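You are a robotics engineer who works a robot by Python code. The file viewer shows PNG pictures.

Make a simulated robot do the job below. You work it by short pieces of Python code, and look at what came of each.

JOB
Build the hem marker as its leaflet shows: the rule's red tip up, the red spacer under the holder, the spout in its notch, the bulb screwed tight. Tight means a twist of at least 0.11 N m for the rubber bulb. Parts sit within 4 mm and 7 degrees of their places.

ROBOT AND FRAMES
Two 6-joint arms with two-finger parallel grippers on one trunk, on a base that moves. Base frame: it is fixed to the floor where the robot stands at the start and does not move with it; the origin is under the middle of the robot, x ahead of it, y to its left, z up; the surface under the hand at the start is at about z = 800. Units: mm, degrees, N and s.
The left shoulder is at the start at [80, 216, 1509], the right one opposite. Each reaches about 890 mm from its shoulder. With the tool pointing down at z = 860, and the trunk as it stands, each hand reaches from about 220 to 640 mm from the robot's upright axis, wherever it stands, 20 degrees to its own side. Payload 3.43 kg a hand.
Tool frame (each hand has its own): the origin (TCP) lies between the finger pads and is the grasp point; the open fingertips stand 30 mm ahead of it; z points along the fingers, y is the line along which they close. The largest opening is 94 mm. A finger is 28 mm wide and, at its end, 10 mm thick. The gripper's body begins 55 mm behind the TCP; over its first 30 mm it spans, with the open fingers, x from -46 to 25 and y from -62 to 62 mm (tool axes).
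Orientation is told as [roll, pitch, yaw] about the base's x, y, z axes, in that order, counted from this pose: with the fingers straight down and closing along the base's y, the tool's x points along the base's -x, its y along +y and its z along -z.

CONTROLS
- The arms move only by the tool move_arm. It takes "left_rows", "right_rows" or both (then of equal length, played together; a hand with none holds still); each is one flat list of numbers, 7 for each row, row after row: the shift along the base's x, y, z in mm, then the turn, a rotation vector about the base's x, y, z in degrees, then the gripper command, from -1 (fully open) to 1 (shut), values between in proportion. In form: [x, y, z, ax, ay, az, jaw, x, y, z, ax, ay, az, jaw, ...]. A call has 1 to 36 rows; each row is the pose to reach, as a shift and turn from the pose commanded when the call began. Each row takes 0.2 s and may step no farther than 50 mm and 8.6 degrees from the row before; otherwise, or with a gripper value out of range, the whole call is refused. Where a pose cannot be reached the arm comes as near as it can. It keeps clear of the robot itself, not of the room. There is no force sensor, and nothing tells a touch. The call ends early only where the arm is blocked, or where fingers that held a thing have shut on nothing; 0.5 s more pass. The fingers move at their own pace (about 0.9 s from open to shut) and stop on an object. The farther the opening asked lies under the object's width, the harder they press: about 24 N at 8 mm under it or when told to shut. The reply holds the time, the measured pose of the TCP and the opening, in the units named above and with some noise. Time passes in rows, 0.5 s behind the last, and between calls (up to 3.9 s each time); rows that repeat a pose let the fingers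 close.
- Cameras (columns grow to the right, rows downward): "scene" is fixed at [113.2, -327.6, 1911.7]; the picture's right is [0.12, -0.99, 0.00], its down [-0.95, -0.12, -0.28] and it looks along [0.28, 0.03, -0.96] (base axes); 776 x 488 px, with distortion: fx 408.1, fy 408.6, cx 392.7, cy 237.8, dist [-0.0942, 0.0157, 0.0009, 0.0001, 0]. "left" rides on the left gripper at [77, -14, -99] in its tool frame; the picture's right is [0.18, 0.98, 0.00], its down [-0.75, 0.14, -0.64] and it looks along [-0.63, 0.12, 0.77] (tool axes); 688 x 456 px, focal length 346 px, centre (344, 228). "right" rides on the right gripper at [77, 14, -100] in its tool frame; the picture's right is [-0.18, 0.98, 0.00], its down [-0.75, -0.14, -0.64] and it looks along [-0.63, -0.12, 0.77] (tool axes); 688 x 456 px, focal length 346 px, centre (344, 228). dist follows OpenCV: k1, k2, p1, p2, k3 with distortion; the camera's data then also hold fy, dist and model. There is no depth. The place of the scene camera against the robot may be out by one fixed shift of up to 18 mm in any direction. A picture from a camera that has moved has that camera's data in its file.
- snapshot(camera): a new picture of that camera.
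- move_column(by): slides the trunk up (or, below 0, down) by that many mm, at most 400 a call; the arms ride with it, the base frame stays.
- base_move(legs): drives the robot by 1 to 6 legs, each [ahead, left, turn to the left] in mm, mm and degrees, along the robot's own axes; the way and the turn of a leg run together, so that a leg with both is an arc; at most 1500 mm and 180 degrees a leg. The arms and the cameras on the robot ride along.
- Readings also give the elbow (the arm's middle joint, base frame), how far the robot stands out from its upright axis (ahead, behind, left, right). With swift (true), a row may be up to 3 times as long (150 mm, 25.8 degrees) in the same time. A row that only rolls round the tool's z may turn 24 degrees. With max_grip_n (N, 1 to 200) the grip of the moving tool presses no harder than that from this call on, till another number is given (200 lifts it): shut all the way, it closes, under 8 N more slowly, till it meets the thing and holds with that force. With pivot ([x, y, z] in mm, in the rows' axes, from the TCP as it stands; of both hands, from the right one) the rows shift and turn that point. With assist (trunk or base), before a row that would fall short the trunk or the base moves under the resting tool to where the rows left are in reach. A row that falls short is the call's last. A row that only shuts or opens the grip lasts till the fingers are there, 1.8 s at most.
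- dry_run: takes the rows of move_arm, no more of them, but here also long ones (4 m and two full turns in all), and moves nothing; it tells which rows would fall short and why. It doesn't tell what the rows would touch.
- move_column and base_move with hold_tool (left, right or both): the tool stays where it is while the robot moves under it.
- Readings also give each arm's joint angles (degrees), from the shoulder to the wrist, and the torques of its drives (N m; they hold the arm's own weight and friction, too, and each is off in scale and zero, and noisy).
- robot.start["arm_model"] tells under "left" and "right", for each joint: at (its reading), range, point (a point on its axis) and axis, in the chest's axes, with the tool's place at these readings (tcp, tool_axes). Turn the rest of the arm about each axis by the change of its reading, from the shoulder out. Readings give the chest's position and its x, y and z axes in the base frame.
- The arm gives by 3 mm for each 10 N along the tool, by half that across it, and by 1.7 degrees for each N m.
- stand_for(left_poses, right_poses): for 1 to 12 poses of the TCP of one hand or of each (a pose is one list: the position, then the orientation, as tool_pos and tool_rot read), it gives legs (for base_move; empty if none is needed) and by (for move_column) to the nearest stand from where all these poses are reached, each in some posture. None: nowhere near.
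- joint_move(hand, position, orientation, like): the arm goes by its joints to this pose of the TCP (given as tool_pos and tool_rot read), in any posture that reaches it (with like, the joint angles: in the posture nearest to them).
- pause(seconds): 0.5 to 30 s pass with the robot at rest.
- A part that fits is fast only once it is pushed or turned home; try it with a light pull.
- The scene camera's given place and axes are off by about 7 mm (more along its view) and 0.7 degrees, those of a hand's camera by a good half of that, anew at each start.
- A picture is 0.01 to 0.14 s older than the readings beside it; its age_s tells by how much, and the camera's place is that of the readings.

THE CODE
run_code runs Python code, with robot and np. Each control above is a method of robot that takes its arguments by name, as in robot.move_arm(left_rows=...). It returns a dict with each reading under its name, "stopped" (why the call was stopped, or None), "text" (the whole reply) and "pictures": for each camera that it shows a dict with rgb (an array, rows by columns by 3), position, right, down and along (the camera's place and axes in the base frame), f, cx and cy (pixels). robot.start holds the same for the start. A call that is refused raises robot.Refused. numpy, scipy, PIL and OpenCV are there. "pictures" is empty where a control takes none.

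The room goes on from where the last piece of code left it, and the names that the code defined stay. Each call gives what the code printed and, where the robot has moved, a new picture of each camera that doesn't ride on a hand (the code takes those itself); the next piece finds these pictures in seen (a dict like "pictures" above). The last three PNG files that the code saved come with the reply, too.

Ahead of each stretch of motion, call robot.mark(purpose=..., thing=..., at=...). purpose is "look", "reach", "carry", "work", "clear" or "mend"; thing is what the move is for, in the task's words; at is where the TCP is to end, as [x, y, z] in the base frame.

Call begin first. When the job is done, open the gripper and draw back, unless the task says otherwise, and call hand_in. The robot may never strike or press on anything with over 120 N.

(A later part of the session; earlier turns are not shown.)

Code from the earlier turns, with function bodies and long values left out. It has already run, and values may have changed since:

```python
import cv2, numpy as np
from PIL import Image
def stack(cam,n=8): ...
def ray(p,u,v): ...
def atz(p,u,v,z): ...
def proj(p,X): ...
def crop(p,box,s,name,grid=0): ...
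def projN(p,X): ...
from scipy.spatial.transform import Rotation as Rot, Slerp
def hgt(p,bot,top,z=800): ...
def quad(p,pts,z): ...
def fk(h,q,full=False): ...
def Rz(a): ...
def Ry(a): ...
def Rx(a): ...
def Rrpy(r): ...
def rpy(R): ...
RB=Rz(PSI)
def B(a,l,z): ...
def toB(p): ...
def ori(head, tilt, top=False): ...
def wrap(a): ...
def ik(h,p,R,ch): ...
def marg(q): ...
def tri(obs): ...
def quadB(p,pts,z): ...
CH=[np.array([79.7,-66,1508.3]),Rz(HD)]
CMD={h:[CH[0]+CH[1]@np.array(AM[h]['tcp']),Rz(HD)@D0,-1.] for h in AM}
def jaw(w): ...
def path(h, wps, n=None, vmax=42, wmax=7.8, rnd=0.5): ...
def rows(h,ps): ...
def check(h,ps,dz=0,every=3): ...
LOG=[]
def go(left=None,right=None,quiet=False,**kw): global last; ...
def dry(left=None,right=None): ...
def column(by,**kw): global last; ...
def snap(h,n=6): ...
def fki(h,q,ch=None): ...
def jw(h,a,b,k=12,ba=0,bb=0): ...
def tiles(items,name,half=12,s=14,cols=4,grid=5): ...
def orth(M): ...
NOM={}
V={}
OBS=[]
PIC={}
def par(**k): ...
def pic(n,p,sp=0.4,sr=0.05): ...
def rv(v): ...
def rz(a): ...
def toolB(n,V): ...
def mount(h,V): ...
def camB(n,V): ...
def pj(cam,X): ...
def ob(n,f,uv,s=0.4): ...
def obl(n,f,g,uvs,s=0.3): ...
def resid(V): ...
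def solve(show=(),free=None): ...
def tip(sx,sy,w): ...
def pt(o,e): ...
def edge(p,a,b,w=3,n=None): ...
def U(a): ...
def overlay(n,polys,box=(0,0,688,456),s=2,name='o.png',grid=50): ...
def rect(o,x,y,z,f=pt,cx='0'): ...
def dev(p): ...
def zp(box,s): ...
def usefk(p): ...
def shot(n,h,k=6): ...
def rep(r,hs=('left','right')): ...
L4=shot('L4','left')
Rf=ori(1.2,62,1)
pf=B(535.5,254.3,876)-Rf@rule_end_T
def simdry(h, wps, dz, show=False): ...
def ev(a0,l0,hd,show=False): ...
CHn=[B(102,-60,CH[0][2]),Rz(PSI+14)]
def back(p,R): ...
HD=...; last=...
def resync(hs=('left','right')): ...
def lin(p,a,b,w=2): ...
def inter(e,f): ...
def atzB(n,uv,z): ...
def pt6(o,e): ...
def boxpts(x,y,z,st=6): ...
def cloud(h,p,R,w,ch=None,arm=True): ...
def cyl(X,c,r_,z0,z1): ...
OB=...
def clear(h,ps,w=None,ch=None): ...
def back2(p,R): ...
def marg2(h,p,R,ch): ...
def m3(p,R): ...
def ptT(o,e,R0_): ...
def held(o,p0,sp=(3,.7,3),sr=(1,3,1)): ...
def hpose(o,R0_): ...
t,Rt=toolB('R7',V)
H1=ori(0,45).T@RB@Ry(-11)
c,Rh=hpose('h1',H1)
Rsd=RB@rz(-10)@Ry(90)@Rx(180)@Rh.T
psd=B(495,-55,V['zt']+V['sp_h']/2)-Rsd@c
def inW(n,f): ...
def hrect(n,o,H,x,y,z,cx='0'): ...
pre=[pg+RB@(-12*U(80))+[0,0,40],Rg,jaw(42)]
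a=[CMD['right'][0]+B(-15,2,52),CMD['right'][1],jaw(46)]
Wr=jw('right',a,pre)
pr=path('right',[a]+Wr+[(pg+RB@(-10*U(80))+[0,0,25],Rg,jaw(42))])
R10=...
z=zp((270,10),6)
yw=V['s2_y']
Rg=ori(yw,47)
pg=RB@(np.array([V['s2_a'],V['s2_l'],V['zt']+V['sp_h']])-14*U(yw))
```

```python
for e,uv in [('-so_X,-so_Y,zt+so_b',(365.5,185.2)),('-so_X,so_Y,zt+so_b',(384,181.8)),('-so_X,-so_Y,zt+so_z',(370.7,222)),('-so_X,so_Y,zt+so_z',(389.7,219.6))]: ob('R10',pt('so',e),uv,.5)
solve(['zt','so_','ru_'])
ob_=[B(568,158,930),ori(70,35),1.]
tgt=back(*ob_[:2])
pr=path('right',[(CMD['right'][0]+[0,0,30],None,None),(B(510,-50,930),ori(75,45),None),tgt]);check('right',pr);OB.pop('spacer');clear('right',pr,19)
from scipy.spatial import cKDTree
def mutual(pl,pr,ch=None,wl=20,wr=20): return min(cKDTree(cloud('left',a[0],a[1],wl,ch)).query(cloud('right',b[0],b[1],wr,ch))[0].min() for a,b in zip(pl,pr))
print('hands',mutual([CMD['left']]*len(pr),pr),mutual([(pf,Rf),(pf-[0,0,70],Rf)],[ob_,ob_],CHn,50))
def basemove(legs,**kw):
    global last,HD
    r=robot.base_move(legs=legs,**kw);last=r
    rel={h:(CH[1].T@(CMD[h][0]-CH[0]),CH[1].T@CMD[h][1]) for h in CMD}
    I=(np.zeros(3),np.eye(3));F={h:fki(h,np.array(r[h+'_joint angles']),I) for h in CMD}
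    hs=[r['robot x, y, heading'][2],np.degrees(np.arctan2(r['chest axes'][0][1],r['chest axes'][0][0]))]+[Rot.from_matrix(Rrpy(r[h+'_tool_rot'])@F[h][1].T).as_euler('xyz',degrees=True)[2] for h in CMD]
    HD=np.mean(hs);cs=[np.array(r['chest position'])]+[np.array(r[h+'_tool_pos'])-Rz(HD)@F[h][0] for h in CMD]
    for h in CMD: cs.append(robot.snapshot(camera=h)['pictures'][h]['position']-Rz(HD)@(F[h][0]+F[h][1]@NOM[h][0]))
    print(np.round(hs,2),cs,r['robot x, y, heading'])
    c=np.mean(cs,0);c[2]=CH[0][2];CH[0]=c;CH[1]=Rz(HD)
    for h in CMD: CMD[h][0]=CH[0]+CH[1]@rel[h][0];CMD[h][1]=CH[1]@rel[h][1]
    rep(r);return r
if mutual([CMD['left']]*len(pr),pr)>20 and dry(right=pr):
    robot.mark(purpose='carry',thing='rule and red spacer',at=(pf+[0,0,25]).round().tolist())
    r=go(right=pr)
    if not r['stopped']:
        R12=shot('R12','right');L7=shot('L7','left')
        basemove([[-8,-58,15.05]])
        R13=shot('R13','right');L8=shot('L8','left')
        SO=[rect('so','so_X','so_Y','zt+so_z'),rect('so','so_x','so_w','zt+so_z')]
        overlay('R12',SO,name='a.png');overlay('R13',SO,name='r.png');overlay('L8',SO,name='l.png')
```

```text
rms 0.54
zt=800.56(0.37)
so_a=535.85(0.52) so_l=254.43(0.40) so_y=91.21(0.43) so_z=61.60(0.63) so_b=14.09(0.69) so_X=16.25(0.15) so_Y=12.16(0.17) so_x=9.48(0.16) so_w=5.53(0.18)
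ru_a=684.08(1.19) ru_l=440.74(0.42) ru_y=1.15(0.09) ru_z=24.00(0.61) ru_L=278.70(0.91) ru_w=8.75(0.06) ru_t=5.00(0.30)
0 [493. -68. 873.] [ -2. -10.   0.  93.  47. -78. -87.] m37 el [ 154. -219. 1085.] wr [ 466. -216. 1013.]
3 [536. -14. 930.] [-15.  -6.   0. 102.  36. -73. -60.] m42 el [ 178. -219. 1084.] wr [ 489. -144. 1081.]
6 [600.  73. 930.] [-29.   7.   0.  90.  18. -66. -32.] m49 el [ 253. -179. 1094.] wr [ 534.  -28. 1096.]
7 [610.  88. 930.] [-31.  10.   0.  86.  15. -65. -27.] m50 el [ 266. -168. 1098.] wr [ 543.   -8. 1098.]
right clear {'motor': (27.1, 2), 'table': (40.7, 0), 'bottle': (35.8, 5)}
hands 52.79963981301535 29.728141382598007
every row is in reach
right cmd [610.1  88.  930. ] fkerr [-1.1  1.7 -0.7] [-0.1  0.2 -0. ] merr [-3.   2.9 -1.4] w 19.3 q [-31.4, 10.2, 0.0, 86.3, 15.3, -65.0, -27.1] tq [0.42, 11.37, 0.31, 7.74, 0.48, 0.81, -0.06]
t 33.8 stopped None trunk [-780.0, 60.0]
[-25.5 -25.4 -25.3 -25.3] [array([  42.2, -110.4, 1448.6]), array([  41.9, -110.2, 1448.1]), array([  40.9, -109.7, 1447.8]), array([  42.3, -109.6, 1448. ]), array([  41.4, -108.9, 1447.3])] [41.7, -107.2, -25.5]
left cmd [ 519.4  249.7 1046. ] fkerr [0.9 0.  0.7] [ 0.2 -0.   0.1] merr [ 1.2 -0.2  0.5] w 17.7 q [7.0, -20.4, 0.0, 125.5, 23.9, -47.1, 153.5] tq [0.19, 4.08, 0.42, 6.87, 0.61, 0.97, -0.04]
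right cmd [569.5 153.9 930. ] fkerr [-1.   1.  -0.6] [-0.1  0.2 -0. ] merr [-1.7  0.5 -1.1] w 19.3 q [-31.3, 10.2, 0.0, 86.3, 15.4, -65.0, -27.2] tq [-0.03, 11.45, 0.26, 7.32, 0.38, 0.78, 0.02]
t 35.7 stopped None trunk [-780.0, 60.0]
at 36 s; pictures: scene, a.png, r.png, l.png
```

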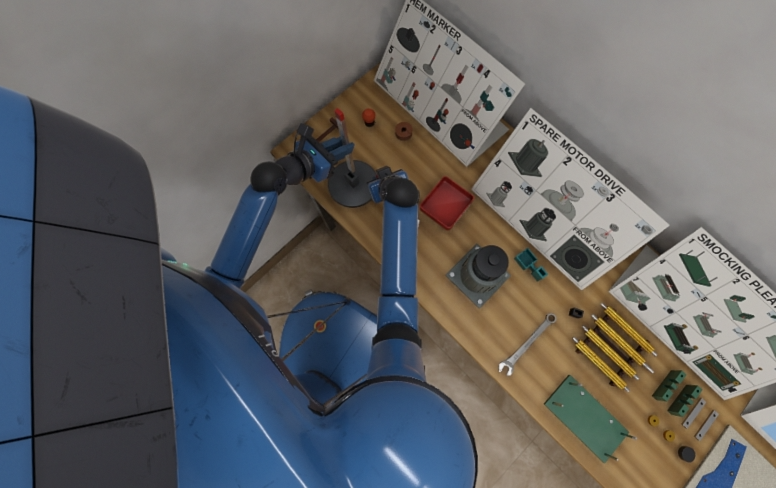

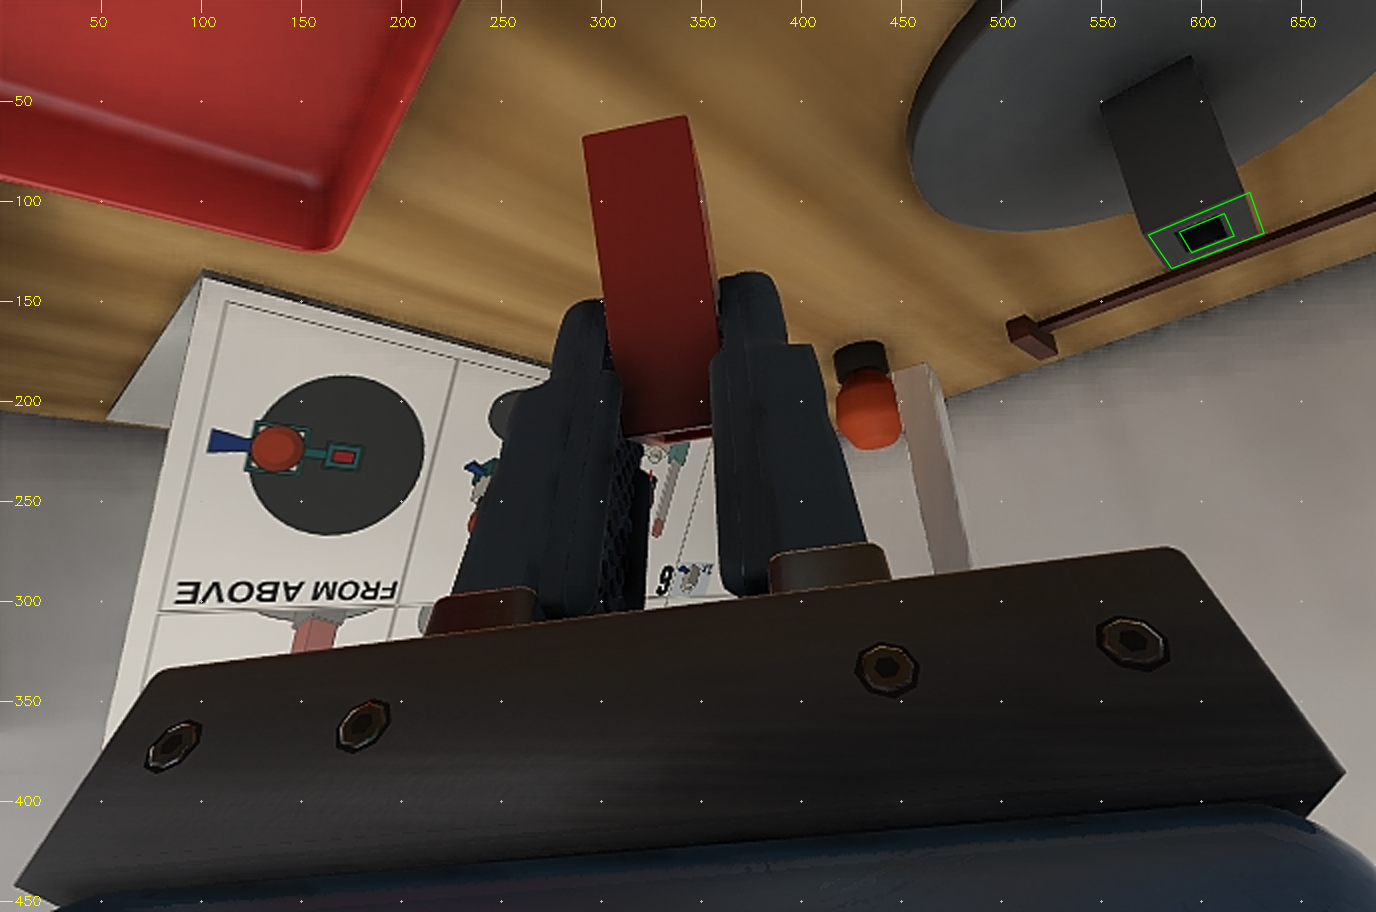

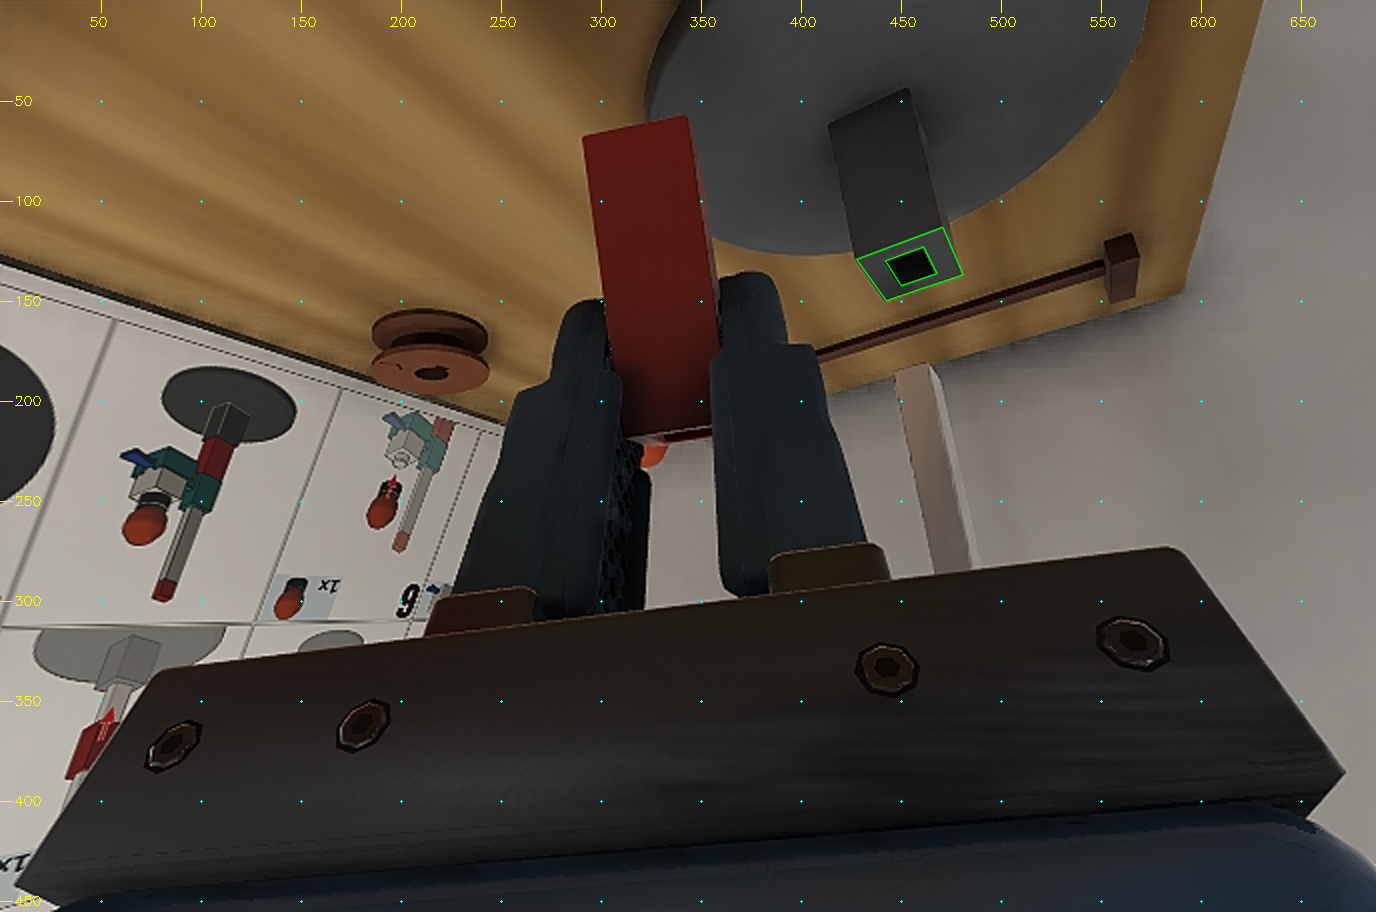

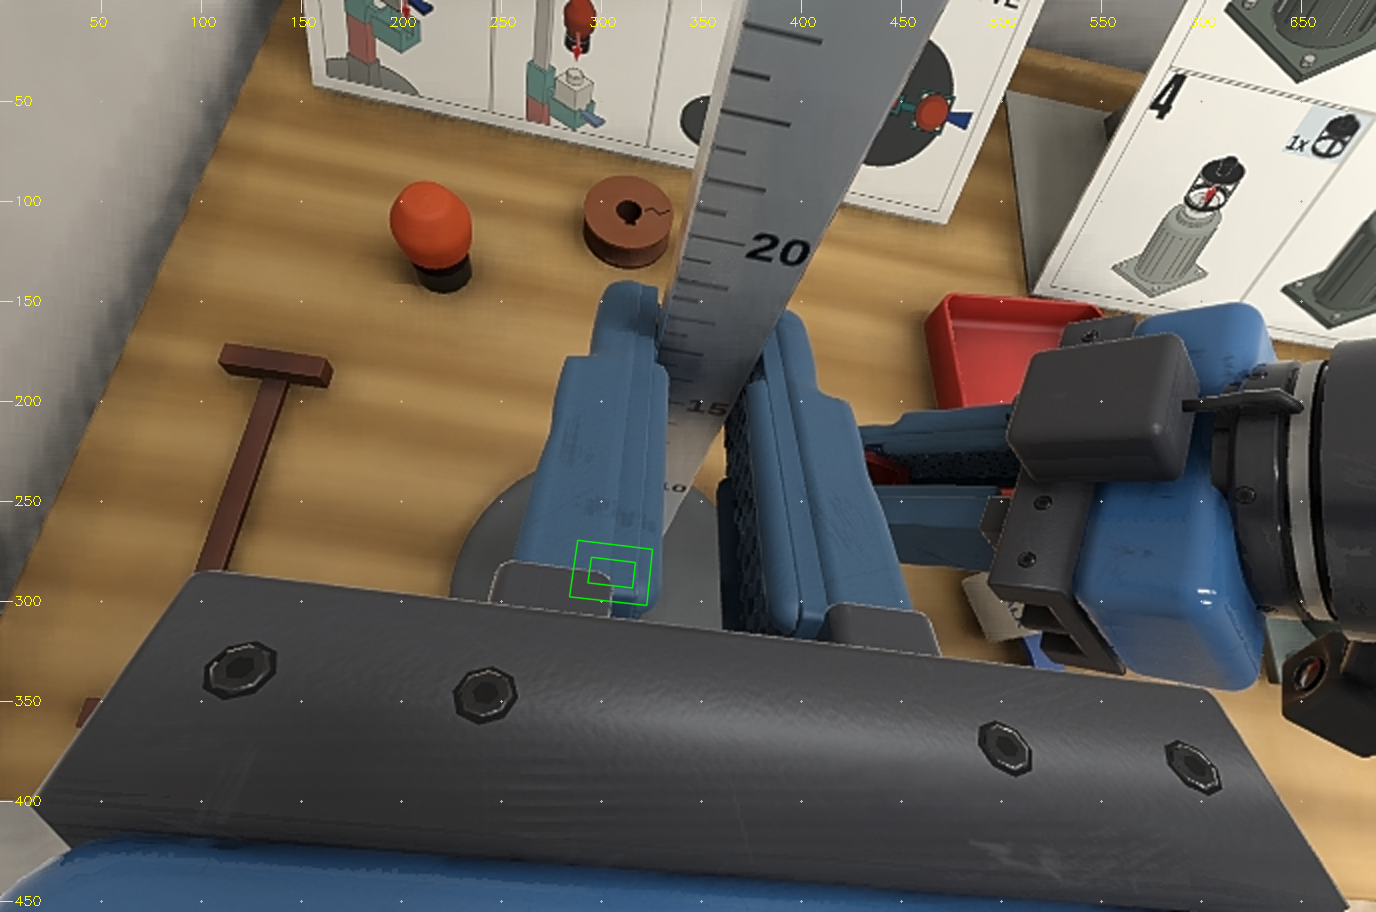

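```python
par(st_0=(0,1),st_1=(0,1),st_2=(0,.1));NEW={'R13','L8'}
def toolB(n,V):
    p,R=PIC[n]['cmd'];p=RB.T@p+[V[f'{n}_{i}'] for i in range(3)];R=rv([V[f'{n}_{i}'] for i in (3,4,5)])@RB.T@R
    if n in NEW:
        Z=rz(V['st_2']);c=np.array([102,-60,0]);p=Z@(p-c)+c+[V['st_0'],V['st_1'],0];R=Z@R
    return p,R
def shot(n,h,k=8):
    p=usefk(snap(h,k));pic(n,p,0.45,0.07);NEW.add(n);return p
def auto(n,f,g,t0=.12,t1=.88,w=2,s=.3,img=None,quiet=False):
    cam=camB(n,V);A=f(V);Bb=g(V);a=pj(cam,A+(Bb-A)*t0);b=pj(cam,A+(Bb-A)*t1)
    e,k=edge(img or PIC[n],a,b,w)
    if not quiet: print(n,a.round(),b.round(),'shift %.1f %.1f in %.2f'%(np.linalg.norm(e[0]-a),np.linalg.norm(e[1]-b),k))
    if k>.6: obl(n,f,g,e,s)
def autorect(n,r,idx=range(4),**k):
    for i in idx: auto(n,r[i],r[(i+1)%4],**k)
for n in ('R12','R13'): autorect(n,SO[1],w=2.5)
autorect('R13',SO[0],idx=(0,1,3))
# held rule: x from red tip to plain end, origin at plain end centre
H2=ori(0,28).T@RB
t,Rt=toolB('L3',V);held('h2',Rt.T@(pt('ru','0,0,zt+ru_z-ru_t')(V)-t),(2,1,2),(.5,.5,.5))
hr=lambda e:ptT('h2',e,H2)
for sgn,zz,a,b_ in [('','',(471,3),(395,150)),('','',(392,158),(333,262)),('-','-',(364.5,3),(333,135)),('-','',(370.5,3),(336,140))]:
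    e,k=edge(L4,a,b_,2);e2,k2=edge(L8,a,b_,2);print(e,k,e2,k2);obl('left',hr(f'0,{sgn}ru_w,{zz}ru_t'),hr(f'-200,{sgn}ru_w,{zz}ru_t'),e if a[0]!=471 else e2,.4)
solve(['zt','so_','h2','ru_','st_'])
def rulebox(n): return [[inW(n,hr(e)) for e in es] for es in (['0,-ru_w,ru_t','0,-ru_w,-ru_t','-60,-ru_w,-ru_t','-60,-ru_w,ru_t'],['0,-ru_w,ru_t','0,ru_w,ru_t','-60,ru_w,ru_t','-60,-ru_w,ru_t'])]
overlay('R13',SO+rulebox('L8'),(405,100,505,300),7,'a.png',10)
crop(R13,(435,170,485,220),20,'b.png',5);
```

```text
R12 [614. 119.] [598. 125.] shift 1.0 1.0 in 1.00
R12 [595. 125.] [590. 117.] shift 1.9 2.5 in 0.89
R12 [592. 114.] [609. 107.] shift 0.7 0.8 in 1.00
R12 [612. 108.] [616. 116.] shift 2.5 2.5 in 1.00
R13 [466. 137.] [452. 142.] shift 0.2 0.3 in 1.00
R13 [449. 141.] [443. 132.] shift 0.9 0.7 in 1.00
R13 [445. 129.] [459. 124.] shift 0.1 0.2 in 1.00
R13 [462. 125.] [467. 135.] shift 0.9 1.1 in 1.00
R13 [476. 139.] [447. 148.] shift 0.0 0.0 in 1.00
R13 [441. 148.] [430. 132.] shift 0.8 0.7 in 1.00
R13 [472. 116.] [480. 134.] shift 2.4 0.2 in 0.79
[array([472.2,   3.6]), array([394.7, 149.8])] 1.0 [array([472.1,   3.6]), array([394.4, 149.7])] 0.9393939393939394
[array([390.5, 157.2]), array([334. , 262.5])] 0.9831932773109243 [array([390.3, 157.1]), array([334. , 262.6])] 0.7142857142857143
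[array([365.4,   3.2]), array([334.1, 135.3])] 1.0 [array([365.5,   3.2]), array([334.2, 135.3])] 0.9333333333333333
[array([370.4,   3. ]), array([336.3, 140.1])] 0.7801418439716312 [array([372.5,   3.5]), array([337.8, 140.5])] 0.8581560283687943
rms 0.73
 outlier R13 [474.6 115.4] [-2.6]
zt=800.46(0.35)
so_a=536.36(0.39) so_l=254.35(0.40) so_y=91.00(0.25) so_z=61.39(0.48) so_b=14.10(0.60) so_X=16.27(0.14) so_Y=12.41(0.09) so_x=9.36(0.11) so_w=5.51(0.05)
h2_0=-121.37(1.84) h2_1=-0.04(0.42) h2_2=86.70(1.36) h2_3=-0.00(0.39) h2_4=-0.00(0.30) h2_5=0.06(0.13)
ru_a=684.58(1.12) ru_l=440.74(0.41) ru_y=1.13(0.09) ru_z=24.05(0.60) ru_L=278.88(0.90) ru_w=8.77(0.06) ru_t=5.00(0.27)
st_0=0.20(0.61) st_1=-0.17(0.82) st_2=0.01(0.08)
at 36 s; pictures: a.png, b.png
```

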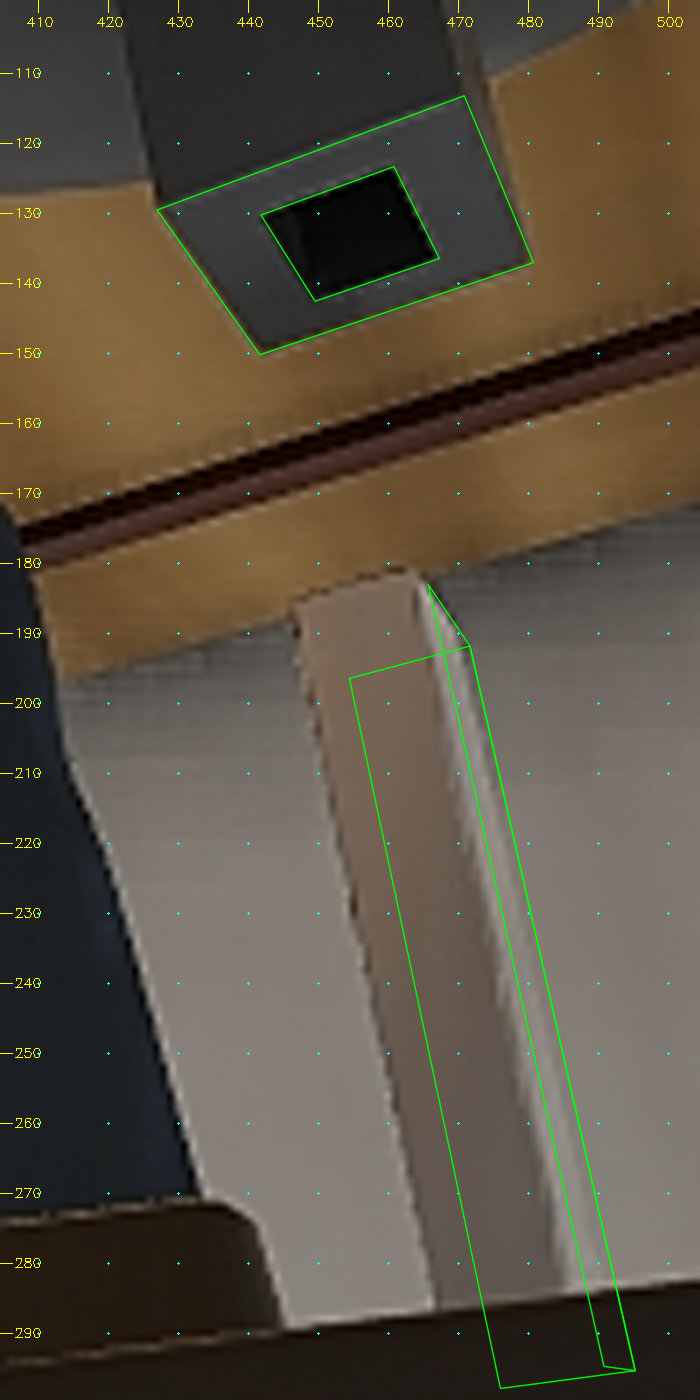

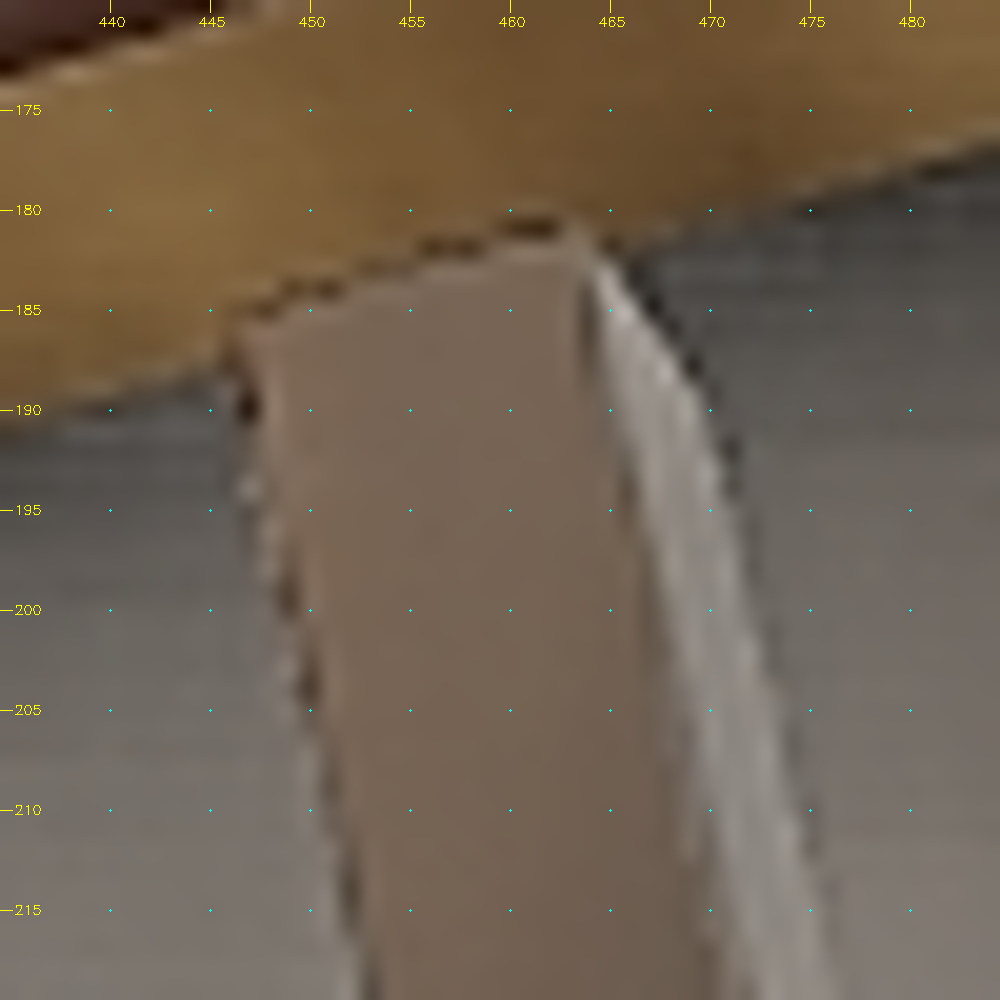

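```python
OBS[:]=[o for o in OBS if not (o[0]=='R13' and o[3][0]>474 and o[3][1]<136) and not (o[0]=='left' and o[2] is not None and (abs(o[3][0]-370.4)<.2 or abs(o[3][0]-336.3)<.2))]
def ruleobs(nr,nl,L=50):
    f=lambda e:inW(nl,hr(e))
    auto(nr,f('0,ru_w,-ru_t'),f(f'-{L},ru_w,-ru_t'),.05,1,2.5)
    auto(nr,f('0,ru_w,ru_t'),f(f'-{L},ru_w,ru_t'),.1,1,2)
    auto(nr,f('0,ru_w,-ru_t'),f('0,ru_w,ru_t'),w=3)
for e,uv in [('0,ru_w,-ru_t',(446.7,185.7)),('0,ru_w,ru_t',(463.7,181.2)),('0,-ru_w,ru_t',(469.8,190.3))]: ob('R13',inW('L8',hr(e)),uv)
par(di_r=(74,3))
def circ(n,o,r,z,angs,w=3,da=4,s=.4):
    for a in angs:
        f=lambda a:pt(o,f'({r})*{np.cos(np.radians(a))/np.cos(np.radians(da*.8))},({r})*{np.sin(np.radians(a))/np.cos(np.radians(da*.8))},{z}')
        auto(n,f(a-da),f(a+da),0,1,w,s,quiet=True)
for a in range(-180,180,15): print(a,[pj(camB(n,V),pt('so',f'di_r*{np.cos(np.radians(a))},di_r*{np.sin(np.radians(a))},zt+so_b')(V)).round() for n in ('L8','R13','L1')])
for n,uv in [('L8',(232,266)),('L8',(345,237)),('R13',(540,69)),('L1',(310,193.5))]: print(np.linalg.norm(atzB(n,uv,814.5)[:2]-[V['so_a'],V['so_l']]))
```

```text
-180 [array([376., 304.]), array([397., -23.]), array([223., 117.])]
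-165 [array([374., 285.]), array([363.,   3.]), array([227., 137.])]
-150 [array([368., 267.]), array([340.,  30.]), array([236., 155.])]
-135 [array([358., 252.]), array([328.,  57.]), array([249., 170.])]
-120 [array([345., 239.]), array([325.,  80.]), array([264., 182.])]
-105 [array([329., 231.]), array([331.,  98.]), array([282., 191.])]
-90 [array([311., 226.]), array([341., 112.]), array([300., 195.])]
-75 [array([293., 225.]), array([357., 123.]), array([318., 195.])]
-60 [array([275., 230.]), array([375., 129.]), array([336., 192.])]
-45 [array([258., 238.]), array([395., 131.]), array([353., 184.])]
-30 [array([243., 251.]), array([417., 131.]), array([367., 173.])]
-15 [array([232., 267.]), array([440., 127.]), array([378., 158.])]
0 [array([225., 286.]), array([464., 120.]), array([385., 141.])]
15 [array([223., 307.]), array([488., 109.]), array([387., 121.])]
30 [array([228., 327.]), array([512.,  95.]), array([384., 100.])]
45 [array([237., 346.]), array([534.,  78.]), array([374.,  79.])]
60 [array([252., 362.]), array([553.,  57.]), array([359.,  61.])]
75 [array([271., 372.]), array([568.,  33.]), array([338.,  47.])]
90 [array([292., 377.]), array([575.,   8.]), array([314.,  39.])]
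105 [array([313., 376.]), array([571., -17.]), array([289.,  39.])]
120 [array([333., 369.]), array([555., -38.]), array([266.,  45.])]
135 [array([351., 357.]), array([525., -51.]), array([246.,  58.])]
150 [array([364., 341.]), array([485., -53.]), array([232.,  75.])]
165 [array([372., 323.]), array([440., -43.]), array([224.,  96.])]
74.52832350900323
76.18501246838534
71.87843520789225
71.16638279452913
at 36 s; pictures: none, as the robot has not moved
```

```python
par(di_z=(12,3));V['di_z']=12
n0=len(OBS)
circ('L8','so','di_r','zt+di_z',[-122,-25,-15,-3],w=4);circ('R13','so','di_r','zt+di_z',[-65,-45,20,40,60,80],w=4);circ('L1','so','di_r','zt+di_z',[-150,-120,-90,-60,-30,0],w=4)
solve(['left','right','zt','so_','di_','h2','ru_','st_','L8','R13'])
print([(o[0],(e*o[4]).round(1)) for o,e in list(zip(OBS,resid(V)))[n0-3:]])
print(inW('L8',hr('0,0,0'))(V),inW('L8',hr('-100,0,0'))(V))
```

```text
rms 0.53
left_0=-2.46(0.28) left_1=-1.59(0.18) left_2=6.30(0.48) left_3=0.14(0.05) left_4=-0.11(0.07) left_5=-0.39(0.06)
right_0=-4.35(0.26) right_1=1.23(0.17) right_2=4.96(0.48) right_3=-0.19(0.05) right_4=0.01(0.06) right_5=0.09(0.06)
zt=800.43(0.35)
so_a=536.26(0.38) so_l=254.24(0.37) so_y=91.01(0.26) so_z=61.60(0.44) so_b=14.06(0.58) so_X=16.27(0.14) so_Y=12.16(0.12) so_x=9.35(0.11) so_w=5.51(0.05)
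di_r=74.50(0.26) di_z=9.77(0.59)
h2_0=-122.55(0.54) h2_1=-0.09(0.34) h2_2=87.30(0.57) h2_3=0.06(0.44) h2_4=0.09(0.19) h2_5=0.05(0.11)
ru_a=684.71(1.05) ru_l=440.69(0.39) ru_y=1.11(0.08) ru_z=23.91(0.59) ru_L=278.93(0.85) ru_w=8.79(0.06) ru_t=4.69(0.12)
st_0=0.22(0.58) st_1=-0.02(0.67) st_2=0.01(0.08)
L8_0=0.20(0.41) L8_1=0.07(0.41) L8_2=-0.02(0.44) L8_3=0.01(0.07) L8_4=-0.02(0.07) L8_5=-0.00(0.07)
R13_0=-0.16(0.39) R13_1=-0.07(0.42) R13_2=-0.11(0.33) R13_3=0.00(0.07) R13_4=-0.02(0.06) R13_5=0.02(0.07)
[('R13', array([-0.1,  0.3])), ('R13', array([ 0.1, -0.1])), ('R13', array([ 0. , -0.3])), ('L8', array([-0.1])), ('L8', array([-0.1])), ('L8', array([-0.])), ('L8', array([0.])), ('L8', array([-0.1])), ('L8', array([0.2])), ('R13', array([-0.1])), ('R13', array([-0.3])), ('R13', array([-0.1])), ('R13', array([0.4])), ('R13', array([0.2])), ('R13', array([0.])), ('R13', array([-0.3])), ('R13', array([-0.3])), ('R13', array([0.])), ('R13', array([0.3])), ('R13', array([-0.5])), ('R13', array([0.6])), ('L1', array([0.1])), ('L1', array([-0.])), ('L1', array([-0.])), ('L1', array([0.2])), ('L1', array([0.1])), ('L1', array([0.2])), ('L1', array([0.1])), ('L1', array([-0.1])), ('L1', array([-0.2])), ('L1', array([0.])), ('L1', array([-0.1])), ('L1', array([0.]))]
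[540.3 250.7 897.5] [540.1 250.5 997.5]
at 36 s; pictures: none, as the robot has not moved
```

```python
def tocmd(pB,RB_):
    Z=rz(-V['st_2']);c=np.array([102,-60,0]);return RB@(Z@(pB-c-[V['st_0'],V['st_1'],0])+c),RB@Z@RB_
def toolfor(o,H,pos,Robj):
    c,Rh=hpose(o,H);R=Robj@Rh.T;return tocmd(np.array(pos)-R@c,R)
def ease(h,p,R=None,j=None,fr=(.35,.7,.9,.98,1)):
    p0,R0_,j0=CMD[h];R=R0_ if R is None else R;j=j0 if j is None else j;w=Rot.from_matrix(R@R0_.T).as_rotvec()
    return [[p0+(p-p0)*f,Rot.from_rotvec(w*f).as_matrix()@R0_,j0+(j-j0)*f] for f in fr]
Rrule=rz(V['so_y']-90)@Ry(90)@Rx(180);ztop=V['zt']+V['so_z']
p,R=toolfor('h2',H2,[V['so_a'],V['so_l'],ztop+4],Rrule);print(toB(p),np.degrees(Rot.from_matrix(R@CMD['left'][1].T).as_rotvec()))
robot.mark(purpose='carry',thing='rule',at=(p-[0,0,52]).round().tolist())
go(ease('left',p,R))
L9=shot('L9','left');R14=stack('right',10)
def rulebox(n): return [[inW(n,hr(e)) for e in es] for es in (['0,ru_w,ru_t','0,ru_w,-ru_t','-60,ru_w,-ru_t','-60,ru_w,ru_t'],['0,-ru_w,ru_t','0,ru_w,ru_t','-60,ru_w,ru_t','-60,-ru_w,ru_t'])]
PIC['R13']=dict(PIC['R13'],rgb=R14['rgb'])
overlay('R13',SO[:1]+rulebox('L9'),(415,105,495,185),12,'a.png',5);crop(R14,(415,105,495,185),12,'b.png',5)
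print(inW('L9',hr('0,0,0'))(V))
```

```text
[ 516.8  253.6 1015.3] [0.1 0.  0.4]
left cmd [ 516.8  253.6 1015.3] fkerr [ 0.8 -0.6  0.5] [ 0.2 -0.1  0. ] merr [1.8 0.2 0.3] w 17.7 q [7.7, -21.2, 0.0, 120.5, 26.7, -42.0, 149.6] tq [0.13, 3.34, 0.39, 6.85, 0.6, 0.95, -0.02]
t 36.8 stopped None trunk [-780.0, 60.0]
[537.2 254.1 866.5]
at 37 s; pictures: scene, a.png, b.png
```

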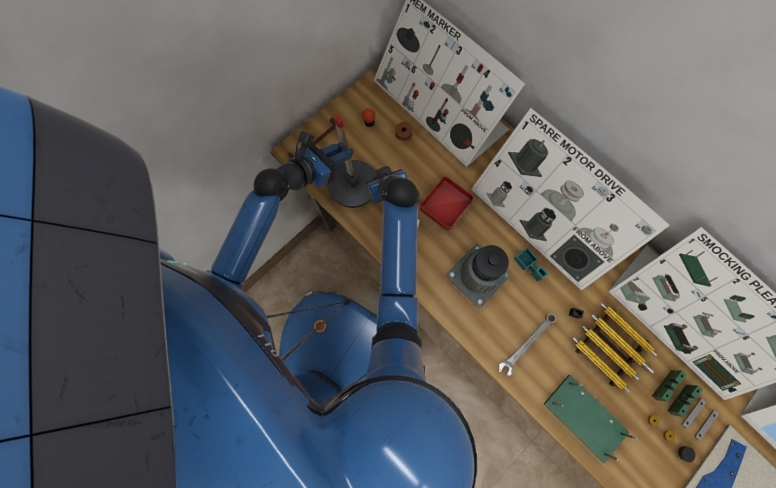

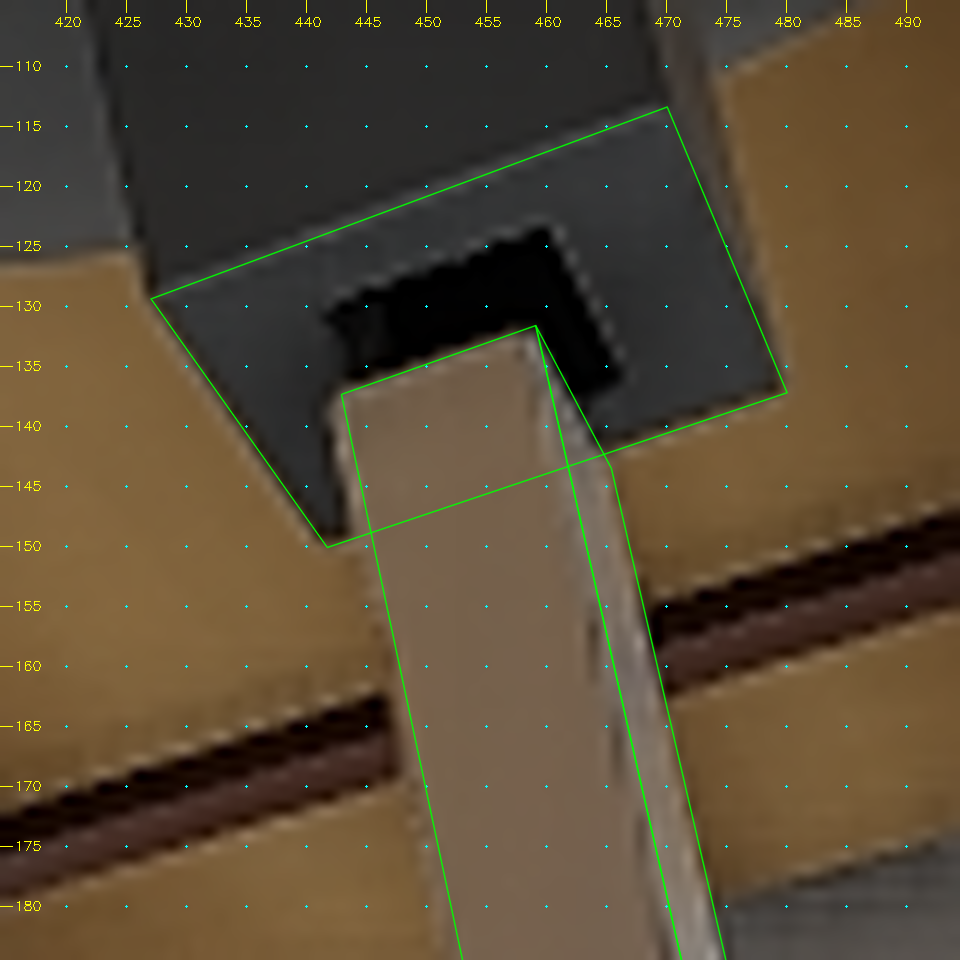

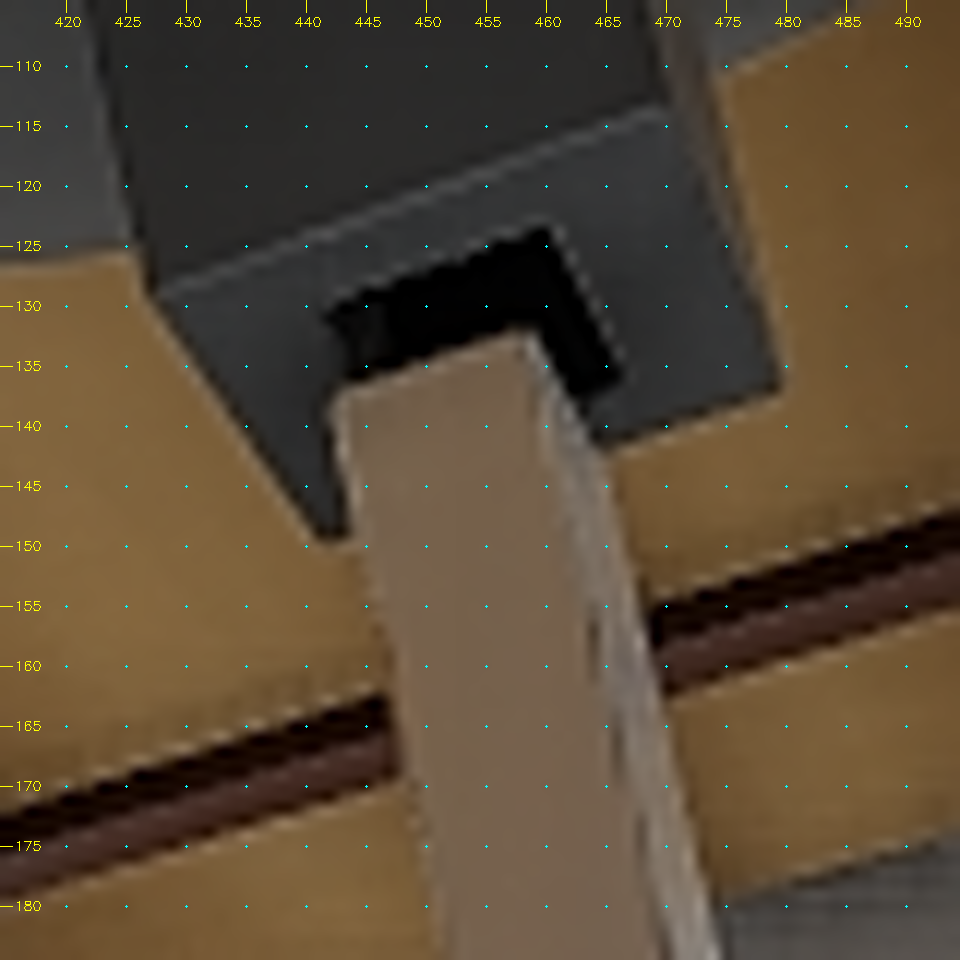

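```python
for e,uv in [('0,ru_w,-ru_t',(441.9,137.3)),('0,ru_w,ru_t',(458.6,131.6))]: ob('R13',inW('L9',hr(e)),uv,.3)
f=lambda e:inW('L9',hr(e));auto('R13',f('0,ru_w,-ru_t'),f('-75,ru_w,-ru_t'),.05,1,2.5)
circ('L9','so','di_r','zt+di_z',[-118,-25,-15,-5],w=3)
solve(['so_','h2','L9']);E_=inW('L9',hr('0,0,0'))(V);print(E_,inW('L9',hr('-100,0,0'))(V))
d=np.array([V['so_a']-E_[0],V['so_l']-E_[1],0]);print(d)
p0=CMD['left'][0].copy();R=CMD['left'][1]
go([[p0+RB@d+[0,0,-dz],R,1.] for dz in (1,2,3,4.5,6,8)])
L10=shot('L10','left');R14=stack('right',6);PIC['R13']=dict(PIC['R13'],rgb=R14['rgb'])
overlay('R13',SO[:1]+rulebox('L10'),(415,105,495,185),10,'a.png',5);crop(R14,(415,105,495,185),10,'b.png',5)
print(inW('L10',hr('0,0,0'))(V))
def slip(p,q,box):
    x0,y0,x1,y1=box;g=lambda p:cv2.cvtColor(p['rgb'],cv2.COLOR_RGB2GRAY)
    m=cv2.matchTemplate(g(q)[y0-25:y1+25,x0-25:x1+25],g(p)[y0:y1,x0:x1],cv2.TM_CCOEFF_NORMED);_,v,_,l=cv2.minMaxLoc(m);return (l[0]-25,l[1]-25),round(v,2)
print(slip(L9,L10,(370,112,402,134)))
```

```text
R13 [444. 143.] [470. 263.] shift 1.3 1.1 in 0.79
rms 0.53
so_a=536.22(0.38) so_l=254.21(0.36) so_y=91.03(0.25) so_z=61.67(0.43) so_b=14.10(0.58) so_X=16.26(0.14) so_Y=12.15(0.12) so_x=9.34(0.11) so_w=5.51(0.05)
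h2_0=-122.69(0.45) h2_1=-0.09(0.32) h2_2=87.56(0.49) h2_3=0.18(0.43) h2_4=0.08(0.12) h2_5=0.05(0.10)
L9_0=0.26(0.32) L9_1=0.28(0.36) L9_2=-0.21(0.34) L9_3=0.03(0.06) L9_4=-0.02(0.06) L9_5=0.00(0.07)
[537.7 254.7 866.1] [537.6 254.4 966.1]
[-1.5 -0.5  0. ]
left cmd [ 515.2  253.1 1007.3] fkerr [0.1 0.3 0.1] [ 0.1 -0.2  0.1] merr [-0.3  0.8  0.4] w 17.7 q [8.0, -21.6, 0.0, 119.2, 28.0, -40.5, 148.1] tq [0.31, 3.25, 0.38, 6.9, 0.49, 0.88, -0.08]
t 38.3 stopped None trunk [-780.0, 60.0]
[535.6 254.5 857.9]
((0, 0), 1.0)
at 38 s; pictures: scene, a.png, b.png
```

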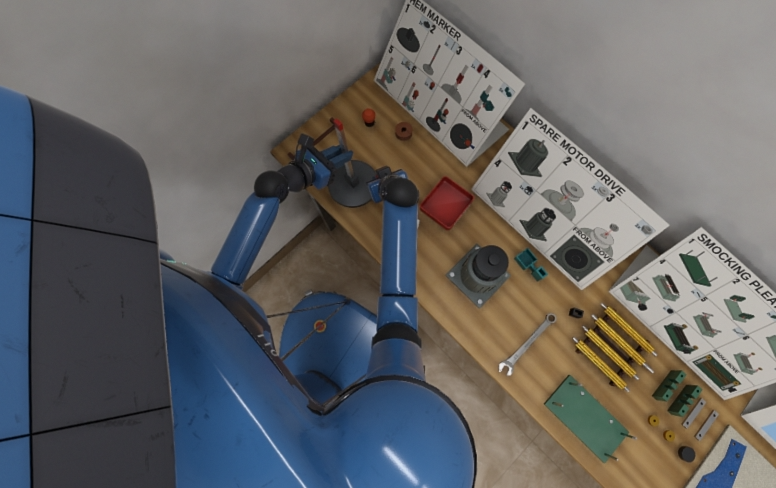

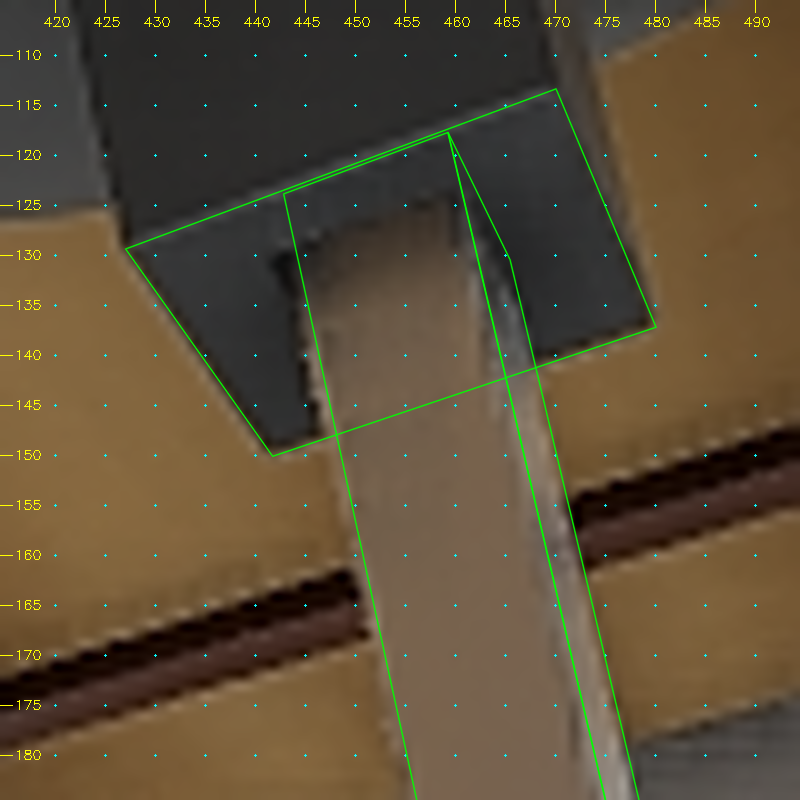

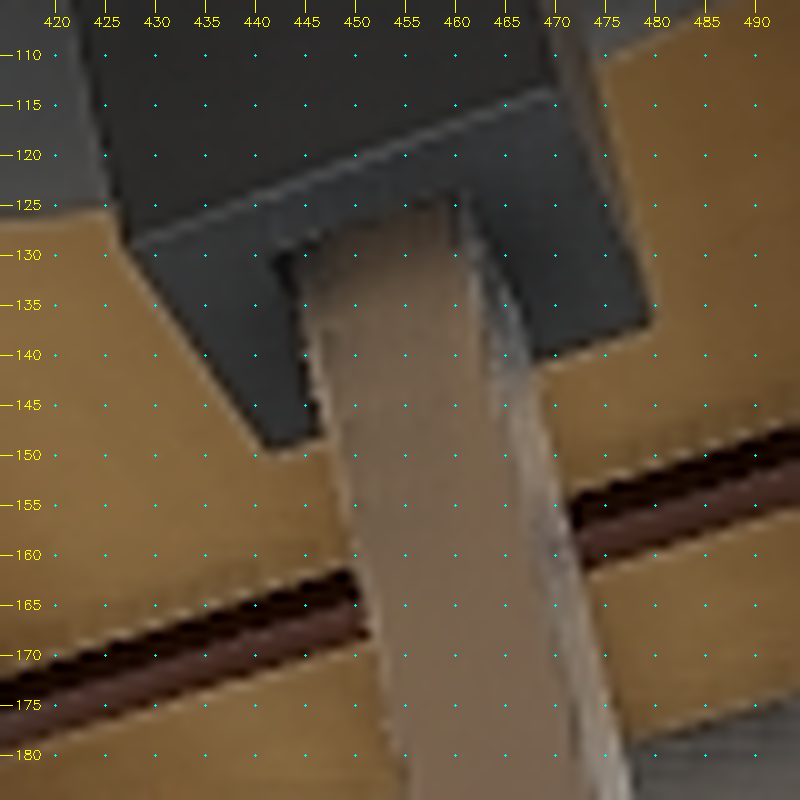

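```python
p0=CMD['left'][0].copy()+B(.3,0,0);R=CMD['left'][1]
robot.mark(purpose='work',thing='rule',at=(p0-[0,0,48]).round().tolist())
go([[p0+[0,0,-dz],R,1.] for dz in (4,11,19,27,33,38,42)])
L11=shot('L11','left');print(inW('L11',hr('0,0,0'))(V),slip(L9,L11,(370,112,402,134)))
R15=stack('right',4);print(slip(R14,R15,(405,35,465,75)))
def force(h,r,r0):
    q=np.array(r[h+'_joint angles']);J=[];idx=[0,1,3,4,5,6];p0,R0_=fki(h,q)
    for i in idx:
        q2=q.copy();q2[i]+=.01;J.append((fki(h,q2)[0]-p0)/np.radians(.01)/1000)
    w=1/np.array([.4,.7,.35,.08,.1,.05]);dt=(np.array(r[h+'_joint torques'])-np.array(r0[h+'_joint torques']))[idx]
    return toB(np.linalg.lstsq(np.array(J)*w[:,None],dt*w,rcond=None)[0])
rfree=LOG[-2][0];print('force by hand',force('left',last,rfree))
```

```text
left cmd [515.5 253.1 965.3] fkerr [ 1.1 -0.5  0.6] [ 0.1 -0.   0. ] merr [ 1.1 -0.3  0.5] w 17.7 q [7.7, -21.1, 0.0, 111.5, 32.3, -34.3, 142.6] tq [0.4, 4.14, 0.42, 7.03, 0.54, 0.79, 0.03]
t 40.2 stopped None trunk [-780.0, 60.0]
[536.4 253.6 816.4] ((0, 0), 1.0)
((0, 0), 0.99)
force by hand [ 0.9 -0.3 -0.2]
at 40 s; pictures: scene
```

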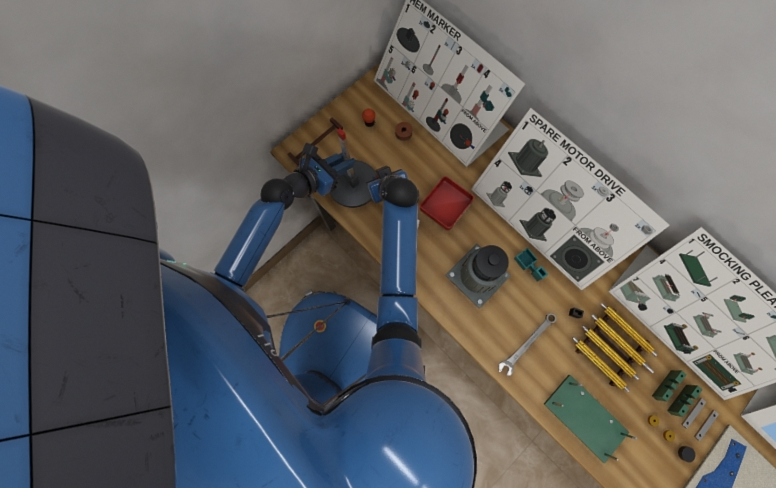

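```python
rfree=last;p0=CMD['left'][0].copy()
go([[p0+[0,0,-dz],R,1.] for dz in (2.5,5,7)])
L12=shot('L12','left');print(inW('L12',hr('0,0,0'))(V),slip(L9,L12,(370,112,402,134)),force('left',last,rfree))
R16=stack('right',4);print(slip(R14,R16,(405,35,465,75)))
```

```text
left cmd [515.5 253.1 958.3] fkerr [ 2.1 -0.2  4.5] [ 0.2 -0.5  0.2] merr [0.2 0.1 5.4] w 17.7 q [7.6, -21.0, 0.0, 110.6, 33.1, -33.1, 141.7] tq [-0.12, -1.21, 0.4, 2.38, -0.05, -0.48, -0.11]
t 41.0 stopped None trunk [-780.0, 60.0]
[538.6 254.3 813.4] ((0, -1), 0.93) [-2.1 -0.2 -8.5]
((-1, 0), 0.97)
at 41 s; pictures: scene
```

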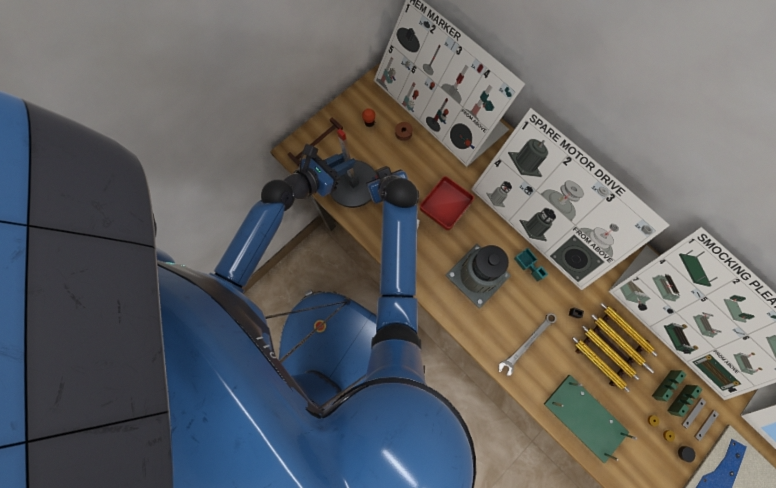

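```python
def onrule(uv):
    c,M=mount('left',V);d=M@np.array([(uv[0]-343.5)/346.1,(uv[1]-227.5)/346.1,1]);o,Rh=hpose('h2',H2);c=Rh.T@(c-o);d=Rh.T@d;return c+d*(V['ru_t']-c[2])/d[2]
for k,uv in [(23,(371,10.5)),(22,(360,54.3)),(21,(351.5,88.5)),(20,(343.5,116.5)),(19,(338.5,138.5)),(15,(338,202))]: print(k,onrule(uv))
for k,uv in [(20,(329,30.5)),(15,(317.5,119.5)),(10,(310.5,170.5))]: print(k,atzB('L2',uv,V['zt']+V['ru_z'])[0]-V['ru_a'])
src=np.float32([[127,311.5],[0,314],[56,159],[170.5,193.5]]);src[1]=[-17,314.3]
dst=np.float32([[0,0],[900,0],[900,1170],[0,1170]])
Image.fromarray(cv2.warpPerspective(R13['rgb'],cv2.getPerspectiveTransform(src,dst),(900,1170),flags=cv2.INTER_CUBIC)).save('a.png')
crop(R16,(320,0,620,300),4,'b.png',20);
```

```text
23 [-215.6   -8.3    4.8]
22 [-205.7   -8.3    4.8]
21 [-195.8   -8.2    4.8]
20 [-185.5   -8.4    4.8]
19 [-175.8   -8.2    4.8]
15 [-134.7   -2.     4.8]
20 -184.43784777198005
15 -134.88428524295898
10 -85.81161576254829
at 41 s; pictures: a.png, b.png
```

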